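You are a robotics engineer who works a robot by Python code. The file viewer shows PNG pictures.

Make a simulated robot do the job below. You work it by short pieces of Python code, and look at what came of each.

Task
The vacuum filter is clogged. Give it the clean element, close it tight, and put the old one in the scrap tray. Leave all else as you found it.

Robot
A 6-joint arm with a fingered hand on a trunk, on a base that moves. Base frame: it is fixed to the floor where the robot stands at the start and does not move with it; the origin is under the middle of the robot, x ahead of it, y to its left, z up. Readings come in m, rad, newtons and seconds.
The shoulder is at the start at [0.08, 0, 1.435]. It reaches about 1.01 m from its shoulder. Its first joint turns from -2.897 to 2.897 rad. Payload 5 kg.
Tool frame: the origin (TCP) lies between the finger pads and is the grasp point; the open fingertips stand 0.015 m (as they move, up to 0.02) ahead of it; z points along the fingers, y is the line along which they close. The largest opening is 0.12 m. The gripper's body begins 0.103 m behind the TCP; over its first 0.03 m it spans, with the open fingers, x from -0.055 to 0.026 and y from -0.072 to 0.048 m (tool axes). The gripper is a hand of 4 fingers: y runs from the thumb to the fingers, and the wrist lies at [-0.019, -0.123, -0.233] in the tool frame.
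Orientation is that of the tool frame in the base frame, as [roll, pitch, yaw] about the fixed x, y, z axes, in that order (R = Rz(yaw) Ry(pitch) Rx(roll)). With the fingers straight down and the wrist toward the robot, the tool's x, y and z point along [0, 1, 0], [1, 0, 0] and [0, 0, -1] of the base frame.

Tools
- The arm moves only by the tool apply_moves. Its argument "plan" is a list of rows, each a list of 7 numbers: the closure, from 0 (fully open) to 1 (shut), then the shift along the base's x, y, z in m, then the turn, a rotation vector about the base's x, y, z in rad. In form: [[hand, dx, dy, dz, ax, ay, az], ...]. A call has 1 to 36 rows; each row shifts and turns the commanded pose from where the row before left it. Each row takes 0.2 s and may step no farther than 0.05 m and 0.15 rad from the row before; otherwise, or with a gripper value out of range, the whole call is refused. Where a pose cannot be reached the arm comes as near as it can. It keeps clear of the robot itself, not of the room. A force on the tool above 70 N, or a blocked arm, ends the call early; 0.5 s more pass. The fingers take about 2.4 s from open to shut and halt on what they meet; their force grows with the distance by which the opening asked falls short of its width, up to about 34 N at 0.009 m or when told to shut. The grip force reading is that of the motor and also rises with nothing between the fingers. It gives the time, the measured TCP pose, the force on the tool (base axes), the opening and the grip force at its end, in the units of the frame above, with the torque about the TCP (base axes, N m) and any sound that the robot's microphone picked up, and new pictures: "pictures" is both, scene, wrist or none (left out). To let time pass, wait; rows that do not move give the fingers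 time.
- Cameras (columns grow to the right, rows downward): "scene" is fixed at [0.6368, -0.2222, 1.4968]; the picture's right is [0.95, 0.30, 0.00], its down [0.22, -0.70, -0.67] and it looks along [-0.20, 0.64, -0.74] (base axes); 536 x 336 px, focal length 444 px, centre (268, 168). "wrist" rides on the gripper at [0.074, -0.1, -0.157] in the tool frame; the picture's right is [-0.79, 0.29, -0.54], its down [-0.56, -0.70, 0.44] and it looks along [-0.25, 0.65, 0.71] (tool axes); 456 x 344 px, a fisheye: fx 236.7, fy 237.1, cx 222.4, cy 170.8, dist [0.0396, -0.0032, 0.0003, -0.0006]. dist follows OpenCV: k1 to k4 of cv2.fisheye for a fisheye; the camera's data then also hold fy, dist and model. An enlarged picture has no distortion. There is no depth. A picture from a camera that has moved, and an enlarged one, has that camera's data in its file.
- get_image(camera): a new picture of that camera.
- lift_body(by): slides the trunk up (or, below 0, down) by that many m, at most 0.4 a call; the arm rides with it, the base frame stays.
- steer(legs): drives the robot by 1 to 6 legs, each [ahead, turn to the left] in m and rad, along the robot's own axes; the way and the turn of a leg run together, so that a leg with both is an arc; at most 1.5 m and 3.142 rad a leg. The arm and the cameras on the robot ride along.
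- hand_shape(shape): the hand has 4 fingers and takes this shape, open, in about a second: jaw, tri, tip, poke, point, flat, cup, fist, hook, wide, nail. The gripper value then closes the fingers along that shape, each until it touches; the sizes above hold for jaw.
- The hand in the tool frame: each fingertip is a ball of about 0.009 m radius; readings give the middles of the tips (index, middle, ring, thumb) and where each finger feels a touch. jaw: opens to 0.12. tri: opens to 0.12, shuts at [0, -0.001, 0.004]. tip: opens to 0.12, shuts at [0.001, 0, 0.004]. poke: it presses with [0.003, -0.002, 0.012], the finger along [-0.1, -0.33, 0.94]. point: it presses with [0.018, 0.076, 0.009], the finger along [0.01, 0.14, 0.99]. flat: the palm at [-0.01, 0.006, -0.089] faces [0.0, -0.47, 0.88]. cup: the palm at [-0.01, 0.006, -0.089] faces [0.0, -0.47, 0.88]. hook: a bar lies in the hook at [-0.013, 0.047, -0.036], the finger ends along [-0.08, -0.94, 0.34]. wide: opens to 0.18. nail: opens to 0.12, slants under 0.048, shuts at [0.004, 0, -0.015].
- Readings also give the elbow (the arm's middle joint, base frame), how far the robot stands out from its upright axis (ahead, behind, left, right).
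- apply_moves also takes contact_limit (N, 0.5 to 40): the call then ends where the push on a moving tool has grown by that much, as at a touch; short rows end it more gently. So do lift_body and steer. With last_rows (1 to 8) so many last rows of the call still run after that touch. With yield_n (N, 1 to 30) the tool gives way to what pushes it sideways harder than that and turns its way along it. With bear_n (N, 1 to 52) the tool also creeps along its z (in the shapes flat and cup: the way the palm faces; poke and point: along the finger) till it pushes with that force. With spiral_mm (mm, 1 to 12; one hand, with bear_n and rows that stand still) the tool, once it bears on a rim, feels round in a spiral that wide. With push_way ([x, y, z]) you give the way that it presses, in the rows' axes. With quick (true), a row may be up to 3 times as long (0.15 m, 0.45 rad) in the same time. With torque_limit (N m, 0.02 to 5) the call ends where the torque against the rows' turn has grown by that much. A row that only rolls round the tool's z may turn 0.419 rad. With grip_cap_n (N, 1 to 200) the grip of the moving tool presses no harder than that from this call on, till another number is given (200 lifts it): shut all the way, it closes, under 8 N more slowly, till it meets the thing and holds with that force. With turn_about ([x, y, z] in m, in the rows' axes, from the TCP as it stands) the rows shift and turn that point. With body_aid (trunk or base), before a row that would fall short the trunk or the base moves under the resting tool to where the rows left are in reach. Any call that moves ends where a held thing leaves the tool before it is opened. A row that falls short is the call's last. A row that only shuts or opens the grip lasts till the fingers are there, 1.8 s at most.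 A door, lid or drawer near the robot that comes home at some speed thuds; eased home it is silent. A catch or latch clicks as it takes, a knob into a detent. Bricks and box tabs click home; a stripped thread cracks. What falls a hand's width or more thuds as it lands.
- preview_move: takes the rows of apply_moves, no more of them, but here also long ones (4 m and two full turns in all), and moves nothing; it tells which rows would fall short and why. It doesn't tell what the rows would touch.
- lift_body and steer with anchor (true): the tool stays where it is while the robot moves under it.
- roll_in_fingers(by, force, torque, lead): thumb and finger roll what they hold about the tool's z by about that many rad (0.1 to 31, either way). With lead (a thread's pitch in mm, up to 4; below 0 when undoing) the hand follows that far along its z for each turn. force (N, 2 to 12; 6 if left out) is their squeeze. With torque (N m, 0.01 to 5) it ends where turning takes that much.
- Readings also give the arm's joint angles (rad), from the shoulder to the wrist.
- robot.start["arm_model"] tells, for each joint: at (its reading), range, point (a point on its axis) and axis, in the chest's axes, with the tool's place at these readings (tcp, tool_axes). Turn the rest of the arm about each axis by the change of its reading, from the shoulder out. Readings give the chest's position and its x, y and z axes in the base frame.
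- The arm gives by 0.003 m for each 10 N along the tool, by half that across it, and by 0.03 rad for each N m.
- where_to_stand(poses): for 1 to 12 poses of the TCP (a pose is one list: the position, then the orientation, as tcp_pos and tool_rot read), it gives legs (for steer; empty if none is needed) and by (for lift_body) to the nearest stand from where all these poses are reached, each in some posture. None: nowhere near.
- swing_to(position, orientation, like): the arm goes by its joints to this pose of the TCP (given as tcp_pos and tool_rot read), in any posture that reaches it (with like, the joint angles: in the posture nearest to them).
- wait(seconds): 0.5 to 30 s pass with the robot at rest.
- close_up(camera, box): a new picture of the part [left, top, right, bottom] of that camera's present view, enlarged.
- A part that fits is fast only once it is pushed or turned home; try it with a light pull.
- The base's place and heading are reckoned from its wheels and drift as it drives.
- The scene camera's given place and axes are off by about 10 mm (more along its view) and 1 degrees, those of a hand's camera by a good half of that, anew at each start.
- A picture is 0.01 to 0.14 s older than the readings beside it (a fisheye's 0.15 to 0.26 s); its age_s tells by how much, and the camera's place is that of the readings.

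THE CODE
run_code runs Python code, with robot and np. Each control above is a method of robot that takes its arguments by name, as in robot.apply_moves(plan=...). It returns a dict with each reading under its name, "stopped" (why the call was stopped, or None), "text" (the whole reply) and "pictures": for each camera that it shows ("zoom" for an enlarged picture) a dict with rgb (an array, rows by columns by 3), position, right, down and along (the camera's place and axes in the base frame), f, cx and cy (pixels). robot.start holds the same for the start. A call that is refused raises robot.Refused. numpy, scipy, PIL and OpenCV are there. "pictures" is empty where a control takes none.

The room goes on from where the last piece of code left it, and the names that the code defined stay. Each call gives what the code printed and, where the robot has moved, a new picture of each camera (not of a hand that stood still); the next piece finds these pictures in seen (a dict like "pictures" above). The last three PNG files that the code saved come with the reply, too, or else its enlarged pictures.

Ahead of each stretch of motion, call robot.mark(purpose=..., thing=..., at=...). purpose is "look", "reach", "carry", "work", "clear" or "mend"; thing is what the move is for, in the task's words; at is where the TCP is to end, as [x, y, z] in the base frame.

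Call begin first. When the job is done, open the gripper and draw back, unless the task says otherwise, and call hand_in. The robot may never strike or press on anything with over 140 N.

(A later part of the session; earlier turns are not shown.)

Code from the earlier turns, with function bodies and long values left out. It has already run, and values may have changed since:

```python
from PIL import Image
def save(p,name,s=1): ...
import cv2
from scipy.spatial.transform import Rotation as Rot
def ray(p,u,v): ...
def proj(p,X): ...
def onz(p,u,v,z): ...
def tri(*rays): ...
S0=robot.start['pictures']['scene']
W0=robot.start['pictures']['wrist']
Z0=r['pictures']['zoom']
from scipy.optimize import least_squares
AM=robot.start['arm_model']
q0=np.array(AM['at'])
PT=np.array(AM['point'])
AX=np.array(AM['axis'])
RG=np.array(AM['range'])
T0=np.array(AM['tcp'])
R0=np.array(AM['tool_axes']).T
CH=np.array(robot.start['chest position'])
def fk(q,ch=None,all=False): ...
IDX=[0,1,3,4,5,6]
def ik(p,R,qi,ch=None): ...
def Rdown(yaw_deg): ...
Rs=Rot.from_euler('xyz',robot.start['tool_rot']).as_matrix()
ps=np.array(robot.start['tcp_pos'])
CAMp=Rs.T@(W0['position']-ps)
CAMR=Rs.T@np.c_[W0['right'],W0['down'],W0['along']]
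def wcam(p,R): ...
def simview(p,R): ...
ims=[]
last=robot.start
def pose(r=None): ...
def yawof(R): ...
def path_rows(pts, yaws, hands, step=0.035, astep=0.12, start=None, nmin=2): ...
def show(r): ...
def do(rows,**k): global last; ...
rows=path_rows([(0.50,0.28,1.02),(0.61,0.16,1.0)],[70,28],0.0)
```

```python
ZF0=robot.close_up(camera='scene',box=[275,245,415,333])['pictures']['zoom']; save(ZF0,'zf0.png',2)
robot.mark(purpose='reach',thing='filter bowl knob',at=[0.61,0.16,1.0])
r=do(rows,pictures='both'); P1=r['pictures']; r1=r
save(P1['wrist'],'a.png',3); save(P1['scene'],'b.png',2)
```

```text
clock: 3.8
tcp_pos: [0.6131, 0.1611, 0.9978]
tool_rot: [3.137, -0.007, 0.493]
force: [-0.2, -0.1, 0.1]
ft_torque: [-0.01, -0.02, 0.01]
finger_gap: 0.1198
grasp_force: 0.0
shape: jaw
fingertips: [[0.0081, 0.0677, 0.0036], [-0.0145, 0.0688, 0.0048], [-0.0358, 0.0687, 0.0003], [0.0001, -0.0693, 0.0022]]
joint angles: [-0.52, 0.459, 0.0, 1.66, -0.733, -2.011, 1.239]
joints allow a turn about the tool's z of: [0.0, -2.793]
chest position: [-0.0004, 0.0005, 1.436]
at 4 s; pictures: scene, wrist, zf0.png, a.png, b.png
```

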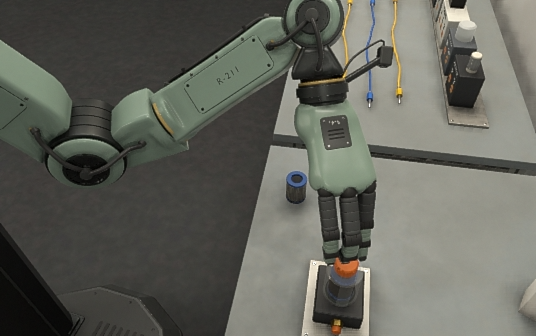

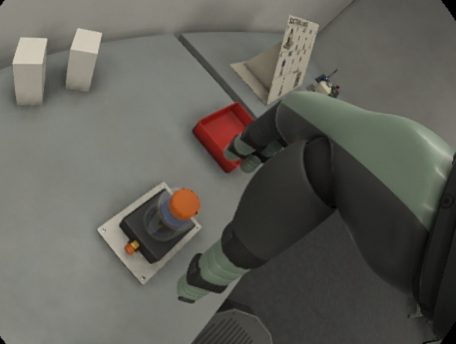

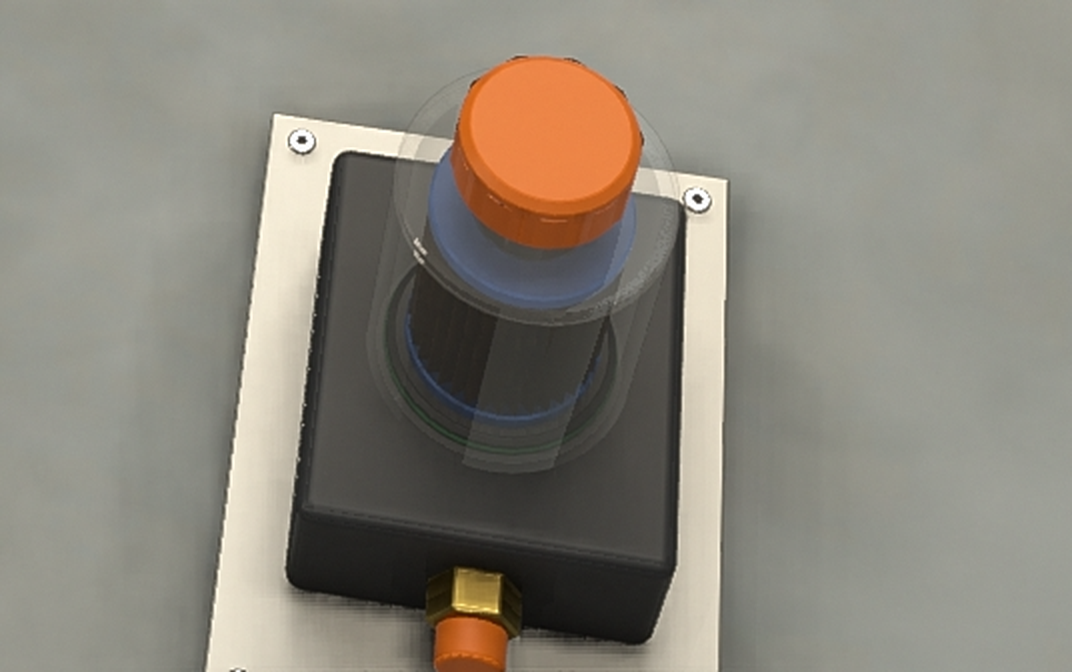

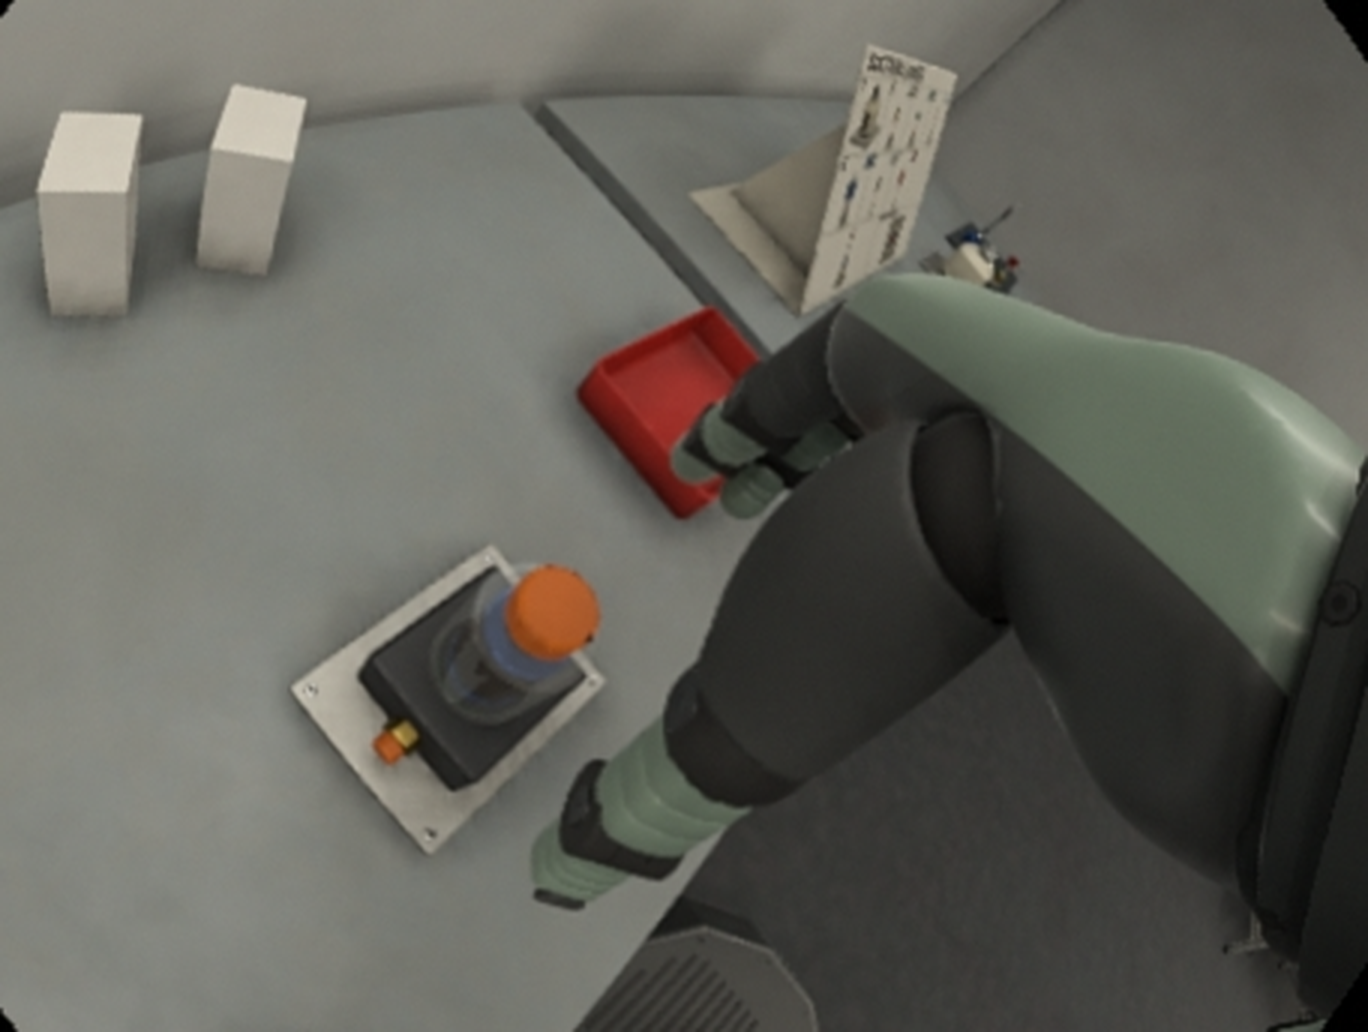

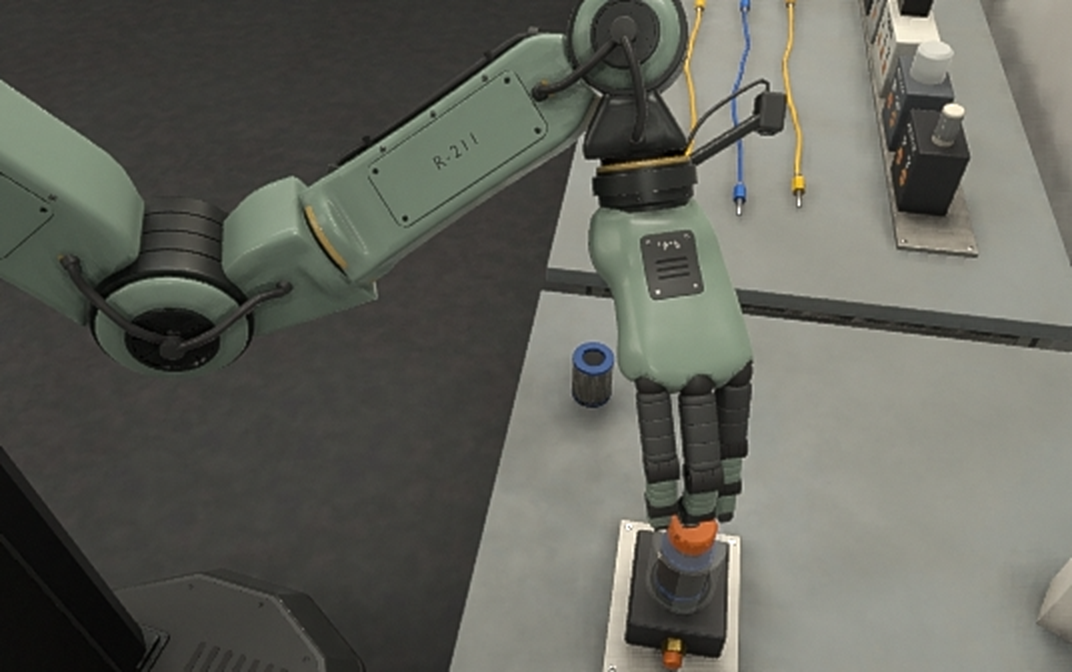

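```python
def zoom(cam,box,name=None,s=2):
    p=robot.close_up(camera=cam,box=[int(b) for b in box])['pictures']['zoom']
    if name: save(p,name,s)
    return p
ZW1=zoom('wrist',[90,175,210,295],'a.png')
ZB1=zoom('wrist',[0,10,120,120],'b.png')
ZT1=zoom('wrist',[185,85,275,180],'c.png')
for z in (ZW1,ZB1,ZT1): print({k:v for k,v in z.items() if k!='rgb'})
```

```text
{'position': array([0.6289, 0.2839, 1.156 ]), 'right': array([-0.5631, -0.6257,  0.5399]), 'down': array([-0.8214,  0.3521, -0.4487]), 'along': array([ 0.0906, -0.6961, -0.7122]), 'f': 726.2, 'cx': 493.9, 'cy': -10.0, 'age_s': 0.2}
{'position': array([0.6289, 0.2839, 1.156 ]), 'right': array([-0.5631, -0.6257,  0.5399]), 'down': array([-0.8214,  0.3521, -0.4487]), 'along': array([ 0.0906, -0.6961, -0.7122]), 'f': 389.1, 'cx': 636.7, 'cy': 502.5, 'age_s': 0.2}
{'position': array([0.6289, 0.2839, 1.156 ]), 'right': array([-0.5631, -0.6257,  0.5399]), 'down': array([-0.8214,  0.3521, -0.4487]), 'along': array([ 0.0906, -0.6961, -0.7122]), 'f': 1081.9, 'cx': 190.5, 'cy': 413.3, 'age_s': 0.2}
at 4 s; pictures: a.png, b.png, c.png
```

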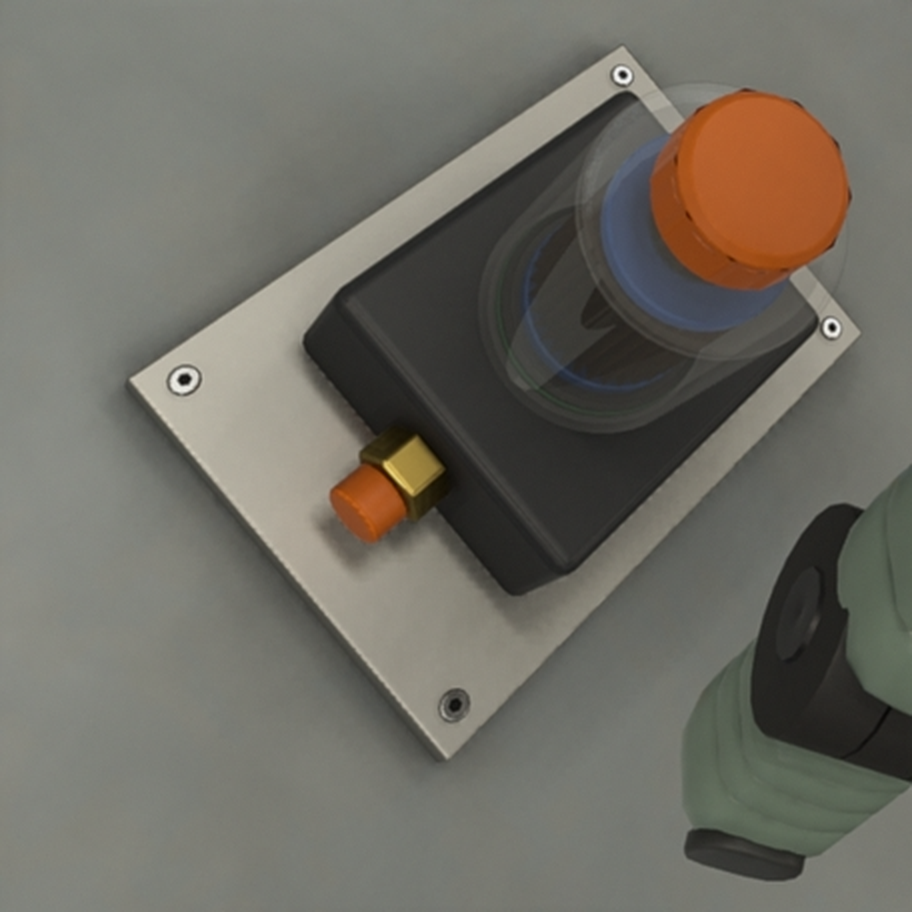

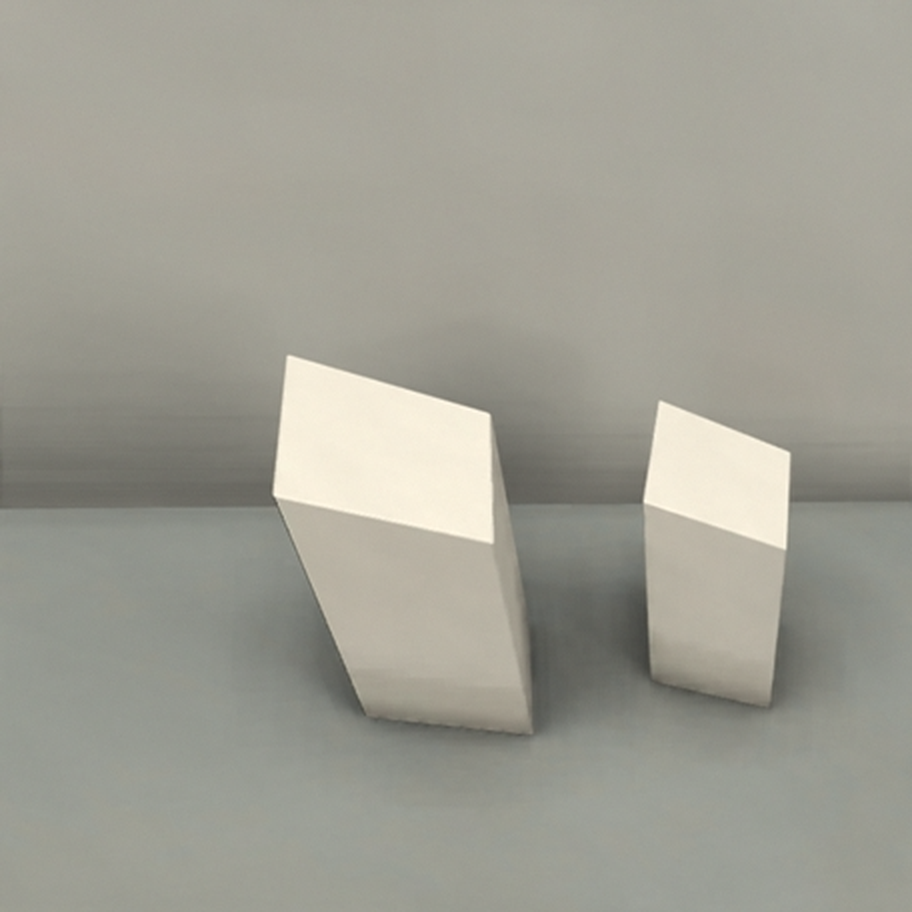

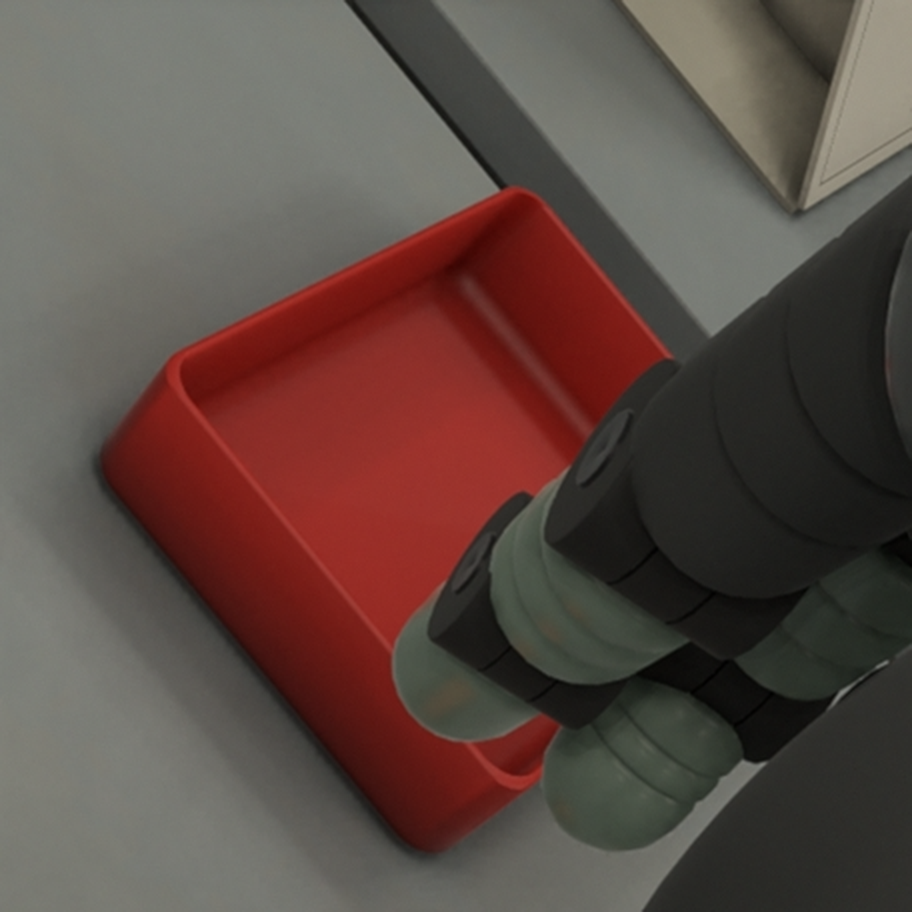

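```python
def tips(r):
    p,R=pose(r); return [p+R@np.array(t) for t in r['fingertips']]
def overlay(z,pts,name,s=2,rad=None):
    im=np.array(Image.fromarray(z['rgb']).resize((z['rgb'].shape[1]*s,z['rgb'].shape[0]*s),Image.LANCZOS))
    for X in pts:
        u=(proj(z,X)+0.0)*s
        rr=3 if rad is None else int(rad*z['f']*s/((X-z['position'])@z['along']))
        cv2.circle(im,(int(u[0]),int(u[1])),rr,(255,255,0),1); cv2.circle(im,(int(u[0]),int(u[1])),2,(255,0,255),-1)
    Image.fromarray(im).save(name)
ZH1=zoom('wrist',[165,255,235,320]); overlay(ZH1,tips(r1),'a.png',rad=0.009)
ZH2=zoom('wrist',[210,125,280,190]); overlay(ZH2,tips(r1),'b.png',rad=0.009)
ZS1=zoom('scene',[300,215,400,278]); overlay(ZS1,tips(r1),'c.png',rad=0.009)
for z in (ZH1,ZH2,ZS1): print([ (proj(z,X)*2).round(0) for X in tips(r1)])
print([ (proj(Z0,X)*2).round(0) for X in tips(robot.start)])
print(tri(ray(ZF0,548/2,129/2),ray(ZW1,762/2,177/2)))
print(tri(ray(ZF0,302/2,141/2),ray(ZW1,454/2,704/2)))
print(tri(ray(ZF0,697/2,199/2),ray(ZW1,184/2,379/2)))
```

```text
[array([  854., -1038.]), array([1029., -909.]), array([1221., -808.]), array([389., 557.])]
[array([301., 510.]), array([508., 663.]), array([735., 783.]), array([-250., 2401.])]
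[array([580., 408.]), array([403., 453.]), array([237., 462.]), array([ 217., -413.])]
[array([766., 394.]), array([738., 452.]), array([705., 487.]), array([203., 311.])]
(array([0.6468, 0.1342, 0.9232]), [0.00024395504541375494, 0.0002439550454136941])
(array([0.594 , 0.192 , 0.7975]), [0.0004363268612651533, 0.0004363268612653514])
(array([0.6847, 0.204 , 0.7979]), [7.878903306741233e-05, 7.878903306740688e-05])
at 4 s; pictures: a.png, b.png, c.png
```

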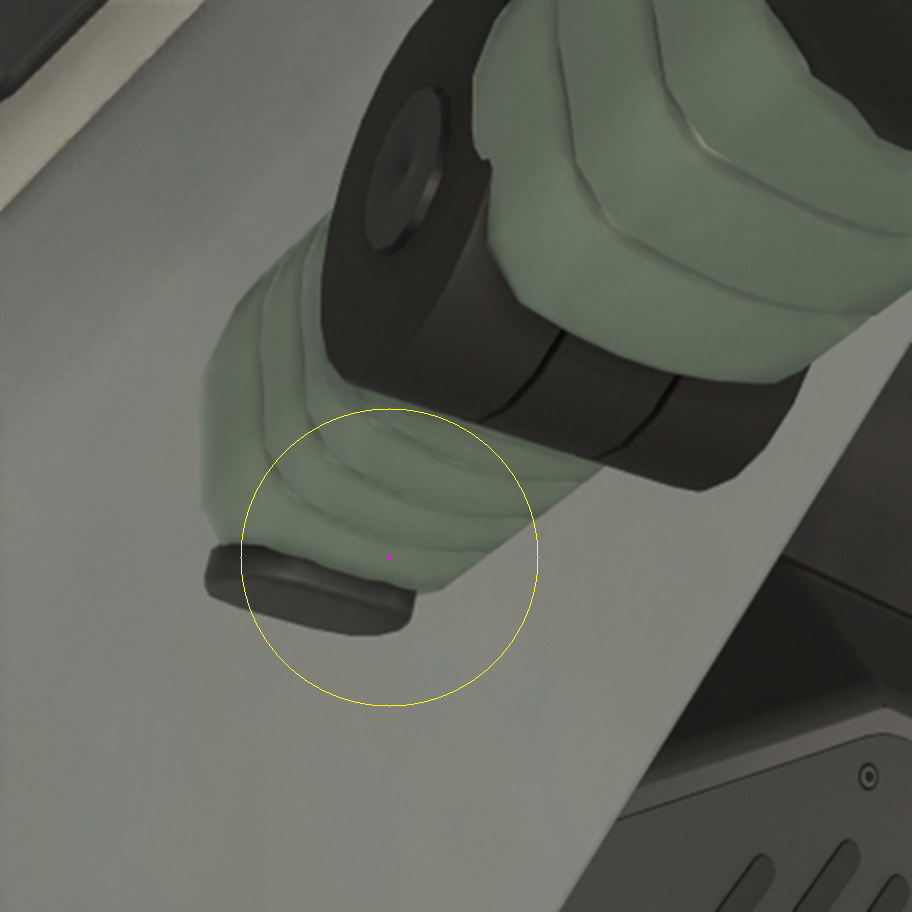

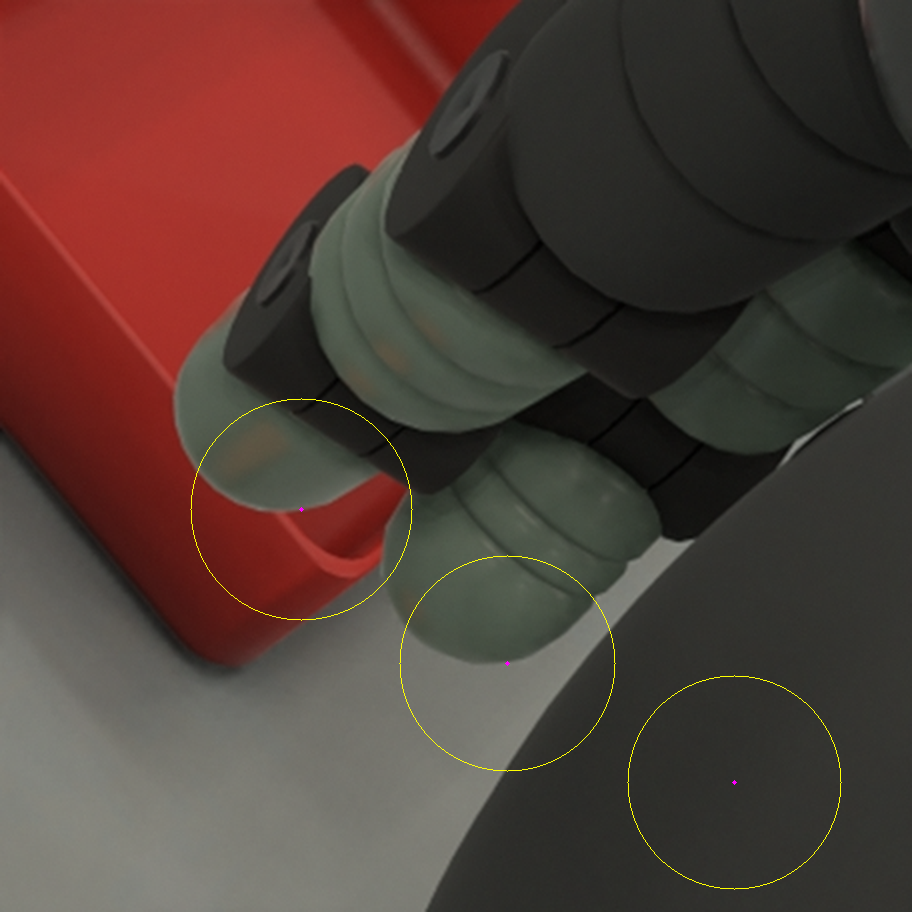

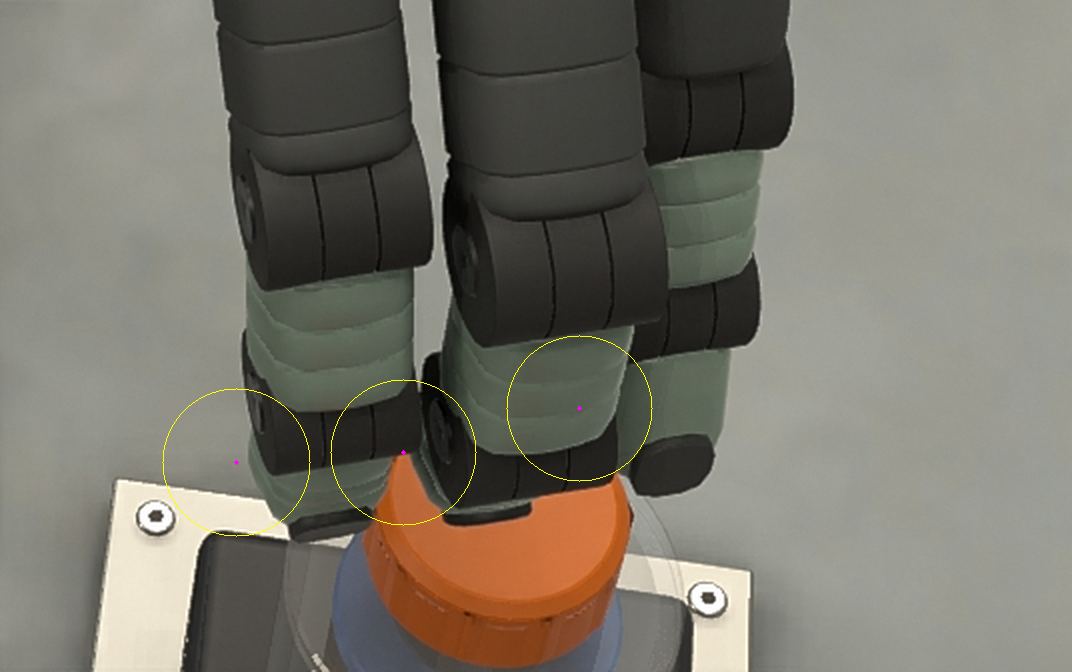

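```python
CAMp=np.array([0.074,-0.1,-0.157])
def orth(M):
    u,s,v=np.linalg.svd(M); return u@v
CAMR=orth(R0.T@np.c_[W0['right'],W0['down'],W0['along']])
def tool_from_cam(w):
    R=orth(np.c_[w['right'],w['down'],w['along']])@CAMR.T
    return w['position']-R@CAMp,R
print(tool_from_cam(W0),tool_from_cam(P1['wrist']))
print(fk(np.array(r1['joint angles']),r1['chest position']))
def tipsc(w,r):
    p,R=tool_from_cam(w); return [p+R@np.array(t) for t in r['fingertips']]
def corr(p,x=None):
    x=CAL if x is None else x
    sc=abs(p['position'][2]-1.4968)<1e-3 and abs(p['position'][1]+0.2222)<1e-3
    v=x[:6] if sc else x[6:12]
    M=np.c_[p['right'],p['down'],p['along']]
    c={k:p[k] for k in p}; c['position']=p['position']+M@v[:3]; M=M@Rot.from_rotvec(v[3:]).as_matrix(); c['right'],c['down'],c['along']=M.T
    return c
ZA=dict(S0); ZA.update(f=1399.5,cx=-6.3,cy=-193.7)
ZE=dict(S0); k=536/95; ZE.update(f=443.9*k,cx=(268-250)*k,cy=(168-185)*k+168)
ZC=dict(S0); k=336/66; ZC.update(f=443.9*k)
t0=tipsc(W0,robot.start); t1=tipsc(P1['wrist'],r1)
# fixed obs: (pic, scale, uv, X, sigma px)
FIX=[(ZH2,2,(283,403),t1[0],8),(ZH2,2,(492,555),t1[1],8),(ZH1,2,(347,465),t1[3],15),
     (ZS1,2,(668,408),t1[0],10),(ZS1,2,(322,450),t1[2],10),(Z0,2,(266,355),t0[3],5),(Z0,2,(766,525),t0[2],5)]
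FREE={'sTL':[(ZF0,2,(302,141),1.5),(ZW1,2,(454,704),1.5)],
'sTR':[(ZF0,2,(697,199),1.5),(ZW1,2,(184,379),1.5)],
'sBL':[(ZA,2,(227,662),1.5),(ZW1,2,(831,327),1.5)],
'knob':[(ZF0,2,(548,129),3),(ZW1,2,(762,177),3)],
'corner':[(S0,3,(812,436),2),(W0,3,(497,616),3)],
'corner2':[(S0,3,(822,402),2),(W0,3,(440,585),3)],
'p1':[(S0,3,(934,289),2),(W0,3,(291,384),3)],'p2':[(S0,3,(1019,321),2),(W0,3,(381,334),3)],'p3':[(S0,3,(1108,321),2),(W0,3,(412,269),3)],'p4':[(S0,3,(1199,310),2),(W0,3,(422,206),3)],
'pl':[(S0,3,(1466,380),2),(W0,3,(549,145),3)],'pl2':[(S0,3,(1346,371),2),(W0,3,(520,181),3)],
'carton':[(S0,3,(1557,929),3),(ZB1,2,(531,734),3)],
'traycorner':[(W0,3,(1020,692),4),(ZT1,2,(428,852),8)]}
LEVEL=[('sTL','sTR',0.0003),('sTL','sBL',0.0003),('corner','carton',0.002),('p1','p4',0.002),('p1','p2',0.002),('p1','p3',0.002),('pl','pl2',0.002),('corner','traycorner',0.004)]
def BA(verbose=True):
    global CAL,PTS
    names=list(FREE)
    X0=np.concatenate([tri(*[ray(p,u[0]/s,u[1]/s) for p,s,u,sg in FREE[n]])[0] for n in names])
    pri=np.array([0.01,0.01,0.015,0.0175,0.0175,0.0175,0.006,0.006,0.008,0.01,0.01,0.01])
    def f(x):
        res=list(x[:12]/pri); D={n:x[12+3*i:15+3*i] for i,n in enumerate(names)}
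        for p,s,u,X,sg in FIX: res+=list((proj(corr(p,x),X)*s-u)/sg)
        for n in names:
            for p,s,u,sg in FREE[n]: res+=list((proj(corr(p,x),D[n])*s-u)/sg)
        for a,b,sg in LEVEL: res.append((D[a][2]-D[b][2])/sg)
        return np.array(res)
    s=least_squares(f,np.r_[np.zeros(12),X0],loss='soft_l1',x_scale=0.01)
    CAL=s.x[:12]; PTS={n:s.x[12+3*i:15+3*i] for i,n in enumerate(names)}
    C=np.linalg.inv(s.jac.T@s.jac); sd=np.sqrt(np.diag(C))
    if verbose:
        print(CAL,sd[:12]); print(s.fun.round(1))
        for i,n in enumerate(names): print(n,PTS[n],sd[12+3*i:15+3*i])
BA()
```

```text
(array([0.3104, 0.4714, 1.0276]), array([[ 0.0001,  1.    ,  0.    ],
       [ 1.    , -0.0001,  0.0002],
       [ 0.0002, -0.    , -1.    ]])) (array([0.6121, 0.1604, 0.9992]), array([[ 0.8815,  0.4722,  0.0075],
       [ 0.4722, -0.8815, -0.0027],
       [ 0.0053,  0.0059, -1.    ]]))
(array([0.612 , 0.1618, 1.    ]), array([[ 0.8812,  0.4728,  0.0059],
       [ 0.4728, -0.8812, -0.0019],
       [ 0.0043,  0.0044, -1.    ]]))
[-0.0066 -0.0017 -0.0154  0.0024 -0.0075  0.0099  0.0042  0.0051  0.0007
 -0.0152 -0.0024 -0.0045] [0.0042 0.0052 0.0043 0.0068 0.0053 0.0041 0.0014 0.0017 0.0018 0.0064
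 0.0058 0.0045]
[-0.7 -0.2 -1.   0.1 -0.4  0.6  0.7  0.8  0.1 -1.5 -0.2 -0.5 -0.3 -0.4
 -0.3  0.3 -0.  -2.2 -2.1 -1.  -1.   0.3  0.2 -0.2 -0.5 -0.4  0.1  0.2
  0.   0.2  0.1 -0.1  0.1 -0.   0.2  0.1  0.1  0.2  0.7  0.1  0.3  0.5
 -0.1 -0.1  0.2 -0.2  0.1 -0.1  0.   0.2 -0.   0.2 -0.1 -0.1  0.  -0.
 -0.   0.   0.   0.1 -0.1  0.  -0.1 -0.2  0.2 -0.1 -0.1  0.3 -0.1 -0.7
  0.  -0.1  0.2  0.1 -1.1  0.8 -0.4 -0.5 -0.3  0.1  0.  -0.1  0.1 -0.
 -0.2  0.2 -0.  -0.1  0.1 -0.1]
sTL [0.5816 0.1927 0.7892] [0.0011 0.0011 0.0036]
sTR [0.6746 0.2046 0.7892] [0.0014 0.0013 0.0036]
sBL [0.5985 0.0603 0.7892] [0.0011 0.0014 0.0036]
knob [0.6371 0.1333 0.918 ] [0.0008 0.001  0.0015]
corner [0.4119 0.4734 0.7812] [0.0018 0.0022 0.0033]
corner2 [0.4083 0.5142 0.7797] [0.0018 0.0024 0.0035]
p1 [0.4624 0.6691 0.7873] [0.0024 0.0031 0.0035]
p2 [0.5406 0.648  0.7873] [0.0026 0.0032 0.0036]
p3 [0.6121 0.6685 0.7875] [0.003  0.0035 0.0037]
p4 [0.6832 0.7058 0.7869] [0.0034 0.004  0.0038]
pl [0.8971 0.6807 0.7827] [0.0046 0.0046 0.0045]
pl2 [0.8053 0.6665 0.7824] [0.0039 0.0041 0.0044]
carton [0.9338 0.2086 0.7816] [0.0044 0.0024 0.0037]
traycorner [ 0.6527 -0.0835  0.7818] [0.0026 0.0048 0.0051]
at 4 s; pictures: none, as the robot has not moved
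```

```python
def circ(z,circles,name,s=2,pts=()):
    c=corr(z)
    im=np.array(Image.fromarray(z['rgb']).resize((z['rgb'].shape[1]*s,z['rgb'].shape[0]*s),Image.LANCZOS))
    for (x,y,h,r) in circles:
        for a in np.linspace(0,2*np.pi,60,endpoint=False):
            u=proj(c,[x+r*np.cos(a),y+r*np.sin(a),h])*s
            cv2.circle(im,(int(round(u[0])),int(round(u[1]))),1,(0,255,0),-1)
    for X in pts:
        u=proj(c,X)*s; cv2.circle(im,(int(u[0]),int(u[1])),3,(255,0,255),-1)
    Image.fromarray(im).save(name)
def T(*obs): return tri(*[ray(corr(p),u/2,v/2) for p,u,v in obs])
print('block top corner TL',T((ZF0,337,155),(ZW1,566,568)))
print('block top corner TR',T((ZF0,684,200),(ZW1,341,292)))
kx,ky=0.637,0.1333
C=[(kx,ky,0.918,0.0168),(kx,ky,0.9005,0.018),(kx,ky,0.897,0.028),(kx,ky,0.83,0.028),(kx,ky,0.888,0.021)]
circ(ZF0,C,'a.png'); circ(ZW1,C,'b.png')
ZE=zoom('scene',[260,160,340,210]); 
for h in (0.83,0.835,0.84,0.845): print(h,onz(corr(S0),889.5/3,537/3,h))
print(onz(corr(S0),887.5/3,587/3,0.781))
save(ZE,'c.png',2)
```

```text
block top corner TL (array([0.5931, 0.1697, 0.8261]), [0.0004559396313507901, 0.0004559396313509973])
block top corner TR (array([0.6695, 0.1796, 0.8284]), [0.0001588255112721194, 0.00015882551127235087])
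0.83 [0.5056 0.3477 0.83  ]
0.835 [0.5065 0.3434 0.835 ]
0.84 [0.5075 0.3392 0.84  ]
0.845 [0.5084 0.3349 0.845 ]
[0.5069 0.3442 0.781 ]
at 4 s; pictures: a.png, b.png, c.png
```

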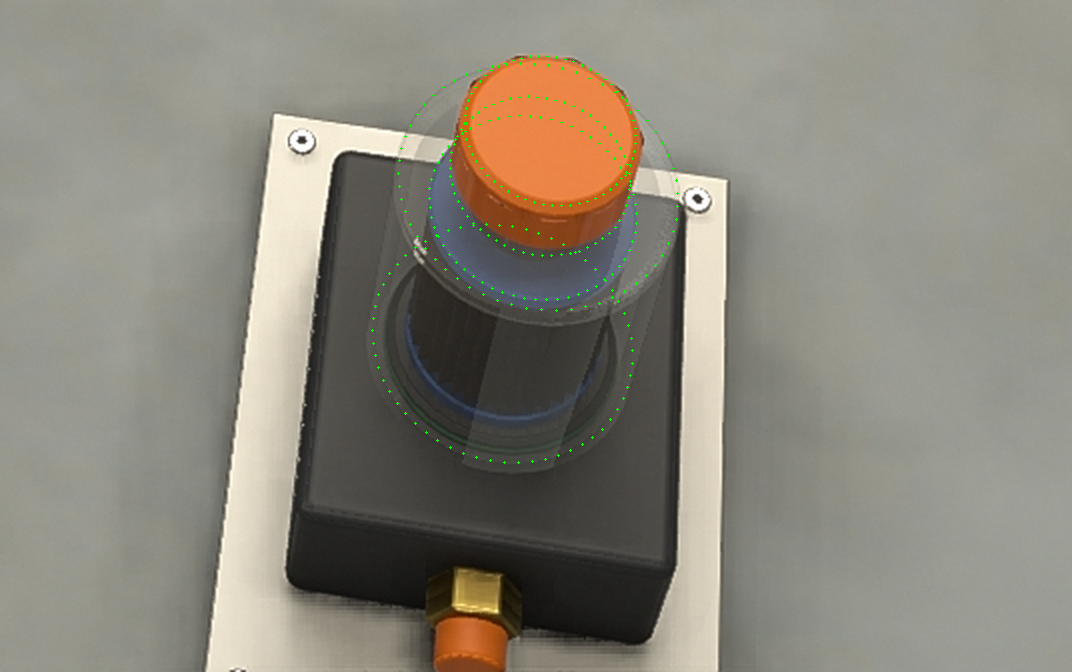

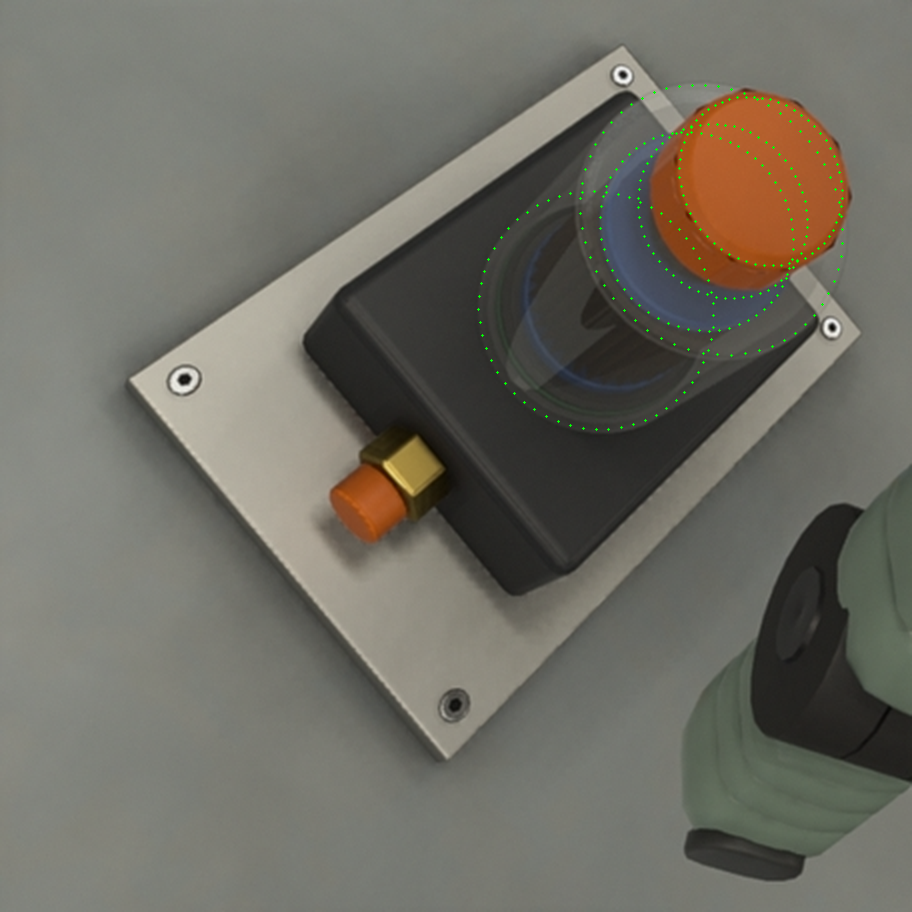

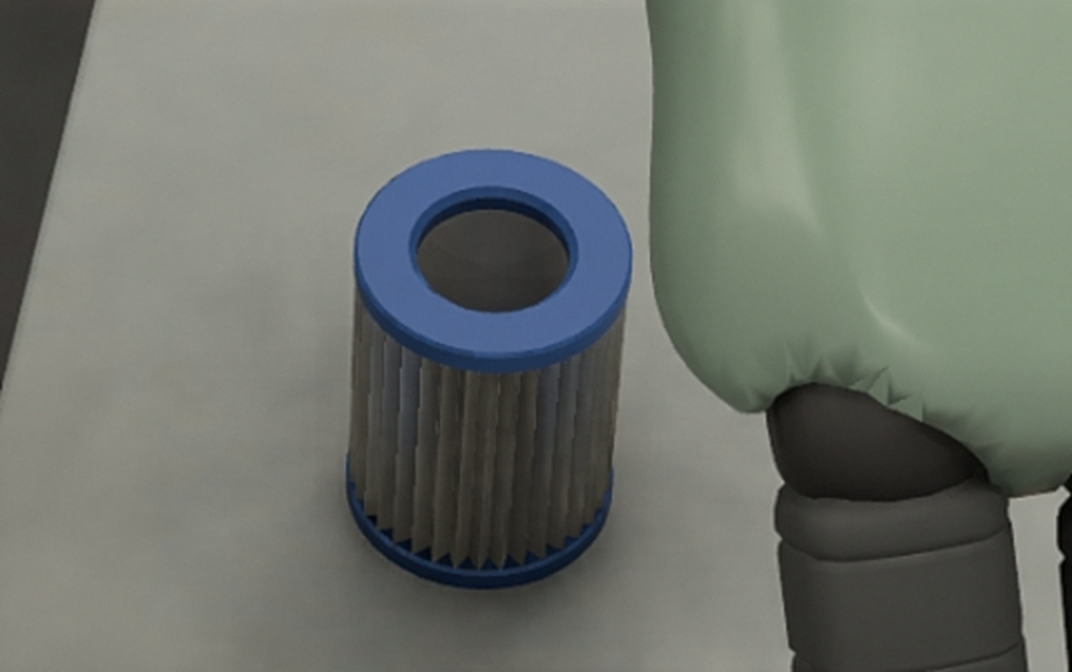

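```python
def enh(z,name,g=0.6,s=2):
    a=(255*(z['rgb']/255.)**g).astype(np.uint8); Image.fromarray(a).resize((a.shape[1]*s,a.shape[0]*s),Image.LANCZOS).save(name)
ZW1b=zoom('wrist',[138,180,206,248]); enh(ZW1b,'a.png')
ZS1b=zoom('scene',[300,255,390,311]); enh(ZS1b,'b.png')
```

```text
at 4 s; pictures: a.png, b.png
```

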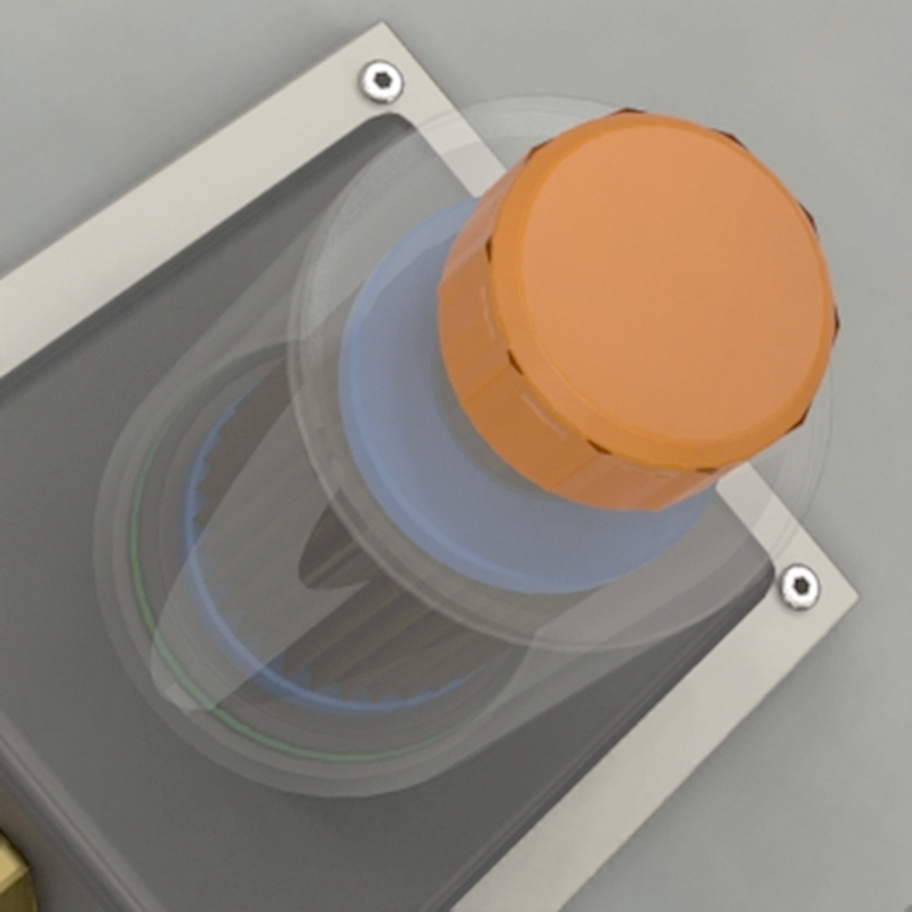

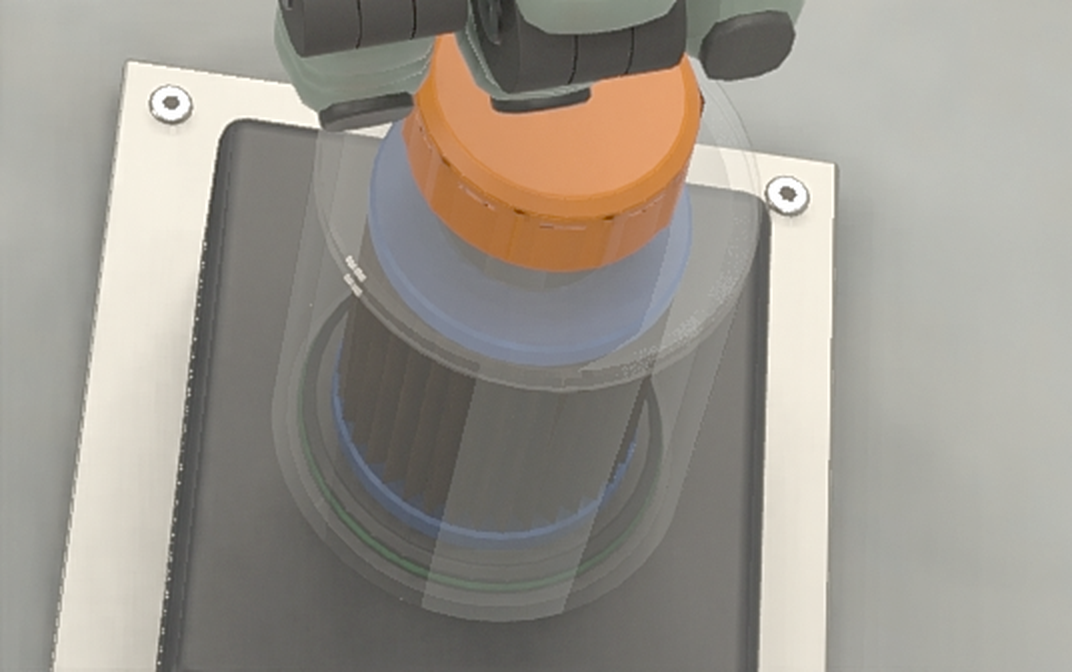

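```python
def cur():
    w=robot.get_image(camera='wrist')['pictures']['wrist']
    return tool_from_cam(w)
robot.mark(purpose='reach',thing='filter bowl knob',at=[0.637,0.1333,0.914])
last=robot.hand_shape(shape='tri'); show(last)
st=cur(); print(st[0],yawof(st[1]))
rows=path_rows([(0.637,0.1333,0.942)],[5],[0,0.42],start=st,step=0.02)
print(len(rows),robot.preview_move(plan=rows)['text'])
```

```text
clock: 4.7
tcp_pos: [0.6134, 0.1611, 0.9976]
tool_rot: [3.138, -0.004, 0.492]
force: [-0.4, 0.3, -0.3]
ft_torque: [0.0, 0.02, -0.01]
finger_gap: 0.1184
grasp_force: 0.1
shape: tri
fingertips: [[0.0111, 0.068, 0.0038], [-0.0102, 0.0687, 0.0048], [-0.033, -0.0086, -0.0596], [-0.0002, -0.0704, 0.0021]]
joint angles: [-0.518, 0.461, 0.0, 1.658, -0.733, -2.011, 1.241]
chest position: [-0.0, 0.0003, 1.4359]
[0.6141 0.16   1.0004] 28.172477142288926
4 would fall short: row 1, 3 (row 1: joint 5 at its end (1 is at the shoulder); short by 0.013 m and 0.087 rad; the last pose is in reach with the trunk moved by 0.05 m; with body_aid the robot looks for a place from which the rows are in reach)
fingertips at the last pose, as now bent (base frame): [[0.651, 0.067, 0.938], [0.63, 0.064, 0.937], [0.601, 0.139, 1.002], [0.629, 0.203, 0.94]]
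at 5 s; pictures: scene, wrist
```

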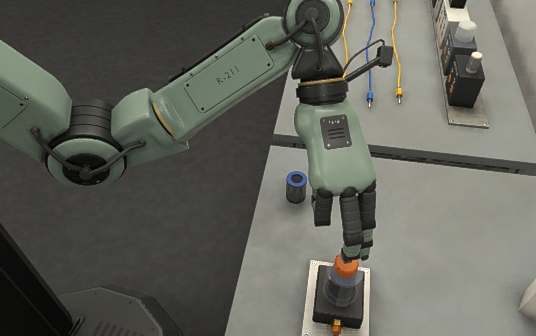

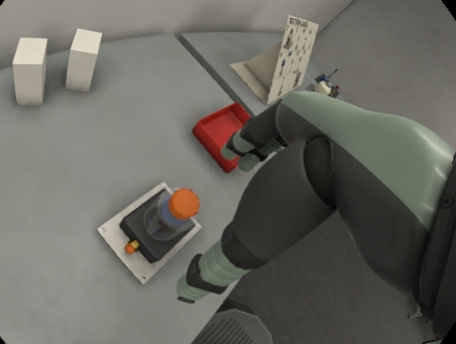

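```python
def yrange(p,dz=0,margin=0.02):
    ch=CH+[0,0,dz]; out=[]
    for sgn in (-1,1):
        q=np.array([-0.25,0.23,0,1.7,-0.16,-1.31,0.24]); y=95
        while abs(y-95)<180:
            q2,e=ik(np.array(p),Rdown(y+sgn*5),q,ch)
            if e>1e-4 or (q2[IDX]-RG[IDX,0]).min()<margin or (RG[IDX,1]-q2[IDX]).min()<margin or q2[3]<0.4: break
            q=q2;y+=sgn*5
        out.append(y)
    return out
for dz in (0,0.04,0.08):
    print(dz,[(z,yrange((kx,ky,z),dz)) for z in (0.88,0.914,0.94,1.0)],'el',yrange((0.507,0.344,0.83),dz),yrange((0.507,0.344,0.95),dz),'tray',yrange((0.72,-0.13,0.84),dz))
```

```text
0 [(0.88, [-15, 235]), (0.914, [5, 230]), (0.94, [15, 210]), (1.0, [30, 185])] el [-15, 255] [45, 220] tray [-15, 150]
0.04 [(0.88, [-30, 220]), (0.914, [-40, 230]), (0.94, [0, 240]), (1.0, [20, 200])] el [0, 240] [35, 235] tray [0, 140]
0.08 [(0.88, [-15, 205]), (0.914, [-25, 215]), (0.94, [-35, 225]), (1.0, [5, 220])] el [15, 225] [20, 275] tray [10, 130]
at 5 s; pictures: none, as the robot has not moved
```

```python
rows=path_rows([(0.637,0.1333,0.940)],[16],[0,0.42],start=st,step=0.014)
print(len(rows),robot.preview_move(plan=rows)['text'])
r=do(rows,pictures='both'); r2=r; P2=r['pictures']
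w=robot.get_image(camera='wrist')['pictures']['wrist']; print(tool_from_cam(w))
ZW2=zoom('wrist',[150,160,270,280]); circ(ZW2,C[:1],'a.png',pts=tipsc(w,r2))
ZS2=zoom('scene',[275,235,415,323]); circ(ZS2,C[:1],'b.png',pts=tipsc(w,r2))
```

```text
6 every row is in reach
fingertips at the last pose, as now bent (base frame): [[0.664, 0.071, 0.936], [0.643, 0.064, 0.935], [0.601, 0.133, 1.0], [0.616, 0.201, 0.938]]
clock: 6.3
tcp_pos: [0.6342, 0.1329, 0.9398]
tool_rot: [-3.134, 0.004, 0.277]
force: [0.2, 0.0, 0.2]
ft_torque: [0.02, 0.01, -0.02]
finger_gap: 0.0706
grasp_force: 3.4
shape: tri
fingertips: [[0.0113, 0.0438, 0.0047], [-0.0108, 0.0441, 0.0052], [-0.0326, -0.0086, -0.0651], [-0.0008, -0.0431, 0.0038]]
joint angles: [-0.452, 0.494, 0.0, 1.421, -0.684, -1.951, 1.492]
joints allow a turn about the tool's z of: [0.0, -3.316]
chest position: [-0.0001, 0.0003, 1.4359]
(array([0.635 , 0.1312, 0.9396]), array([[ 0.962 ,  0.2731, -0.0053],
       [ 0.2731, -0.962 ,  0.0062],
       [-0.0034, -0.0074, -1.    ]]))
at 6 s; pictures: scene, wrist, a.png, b.png
```

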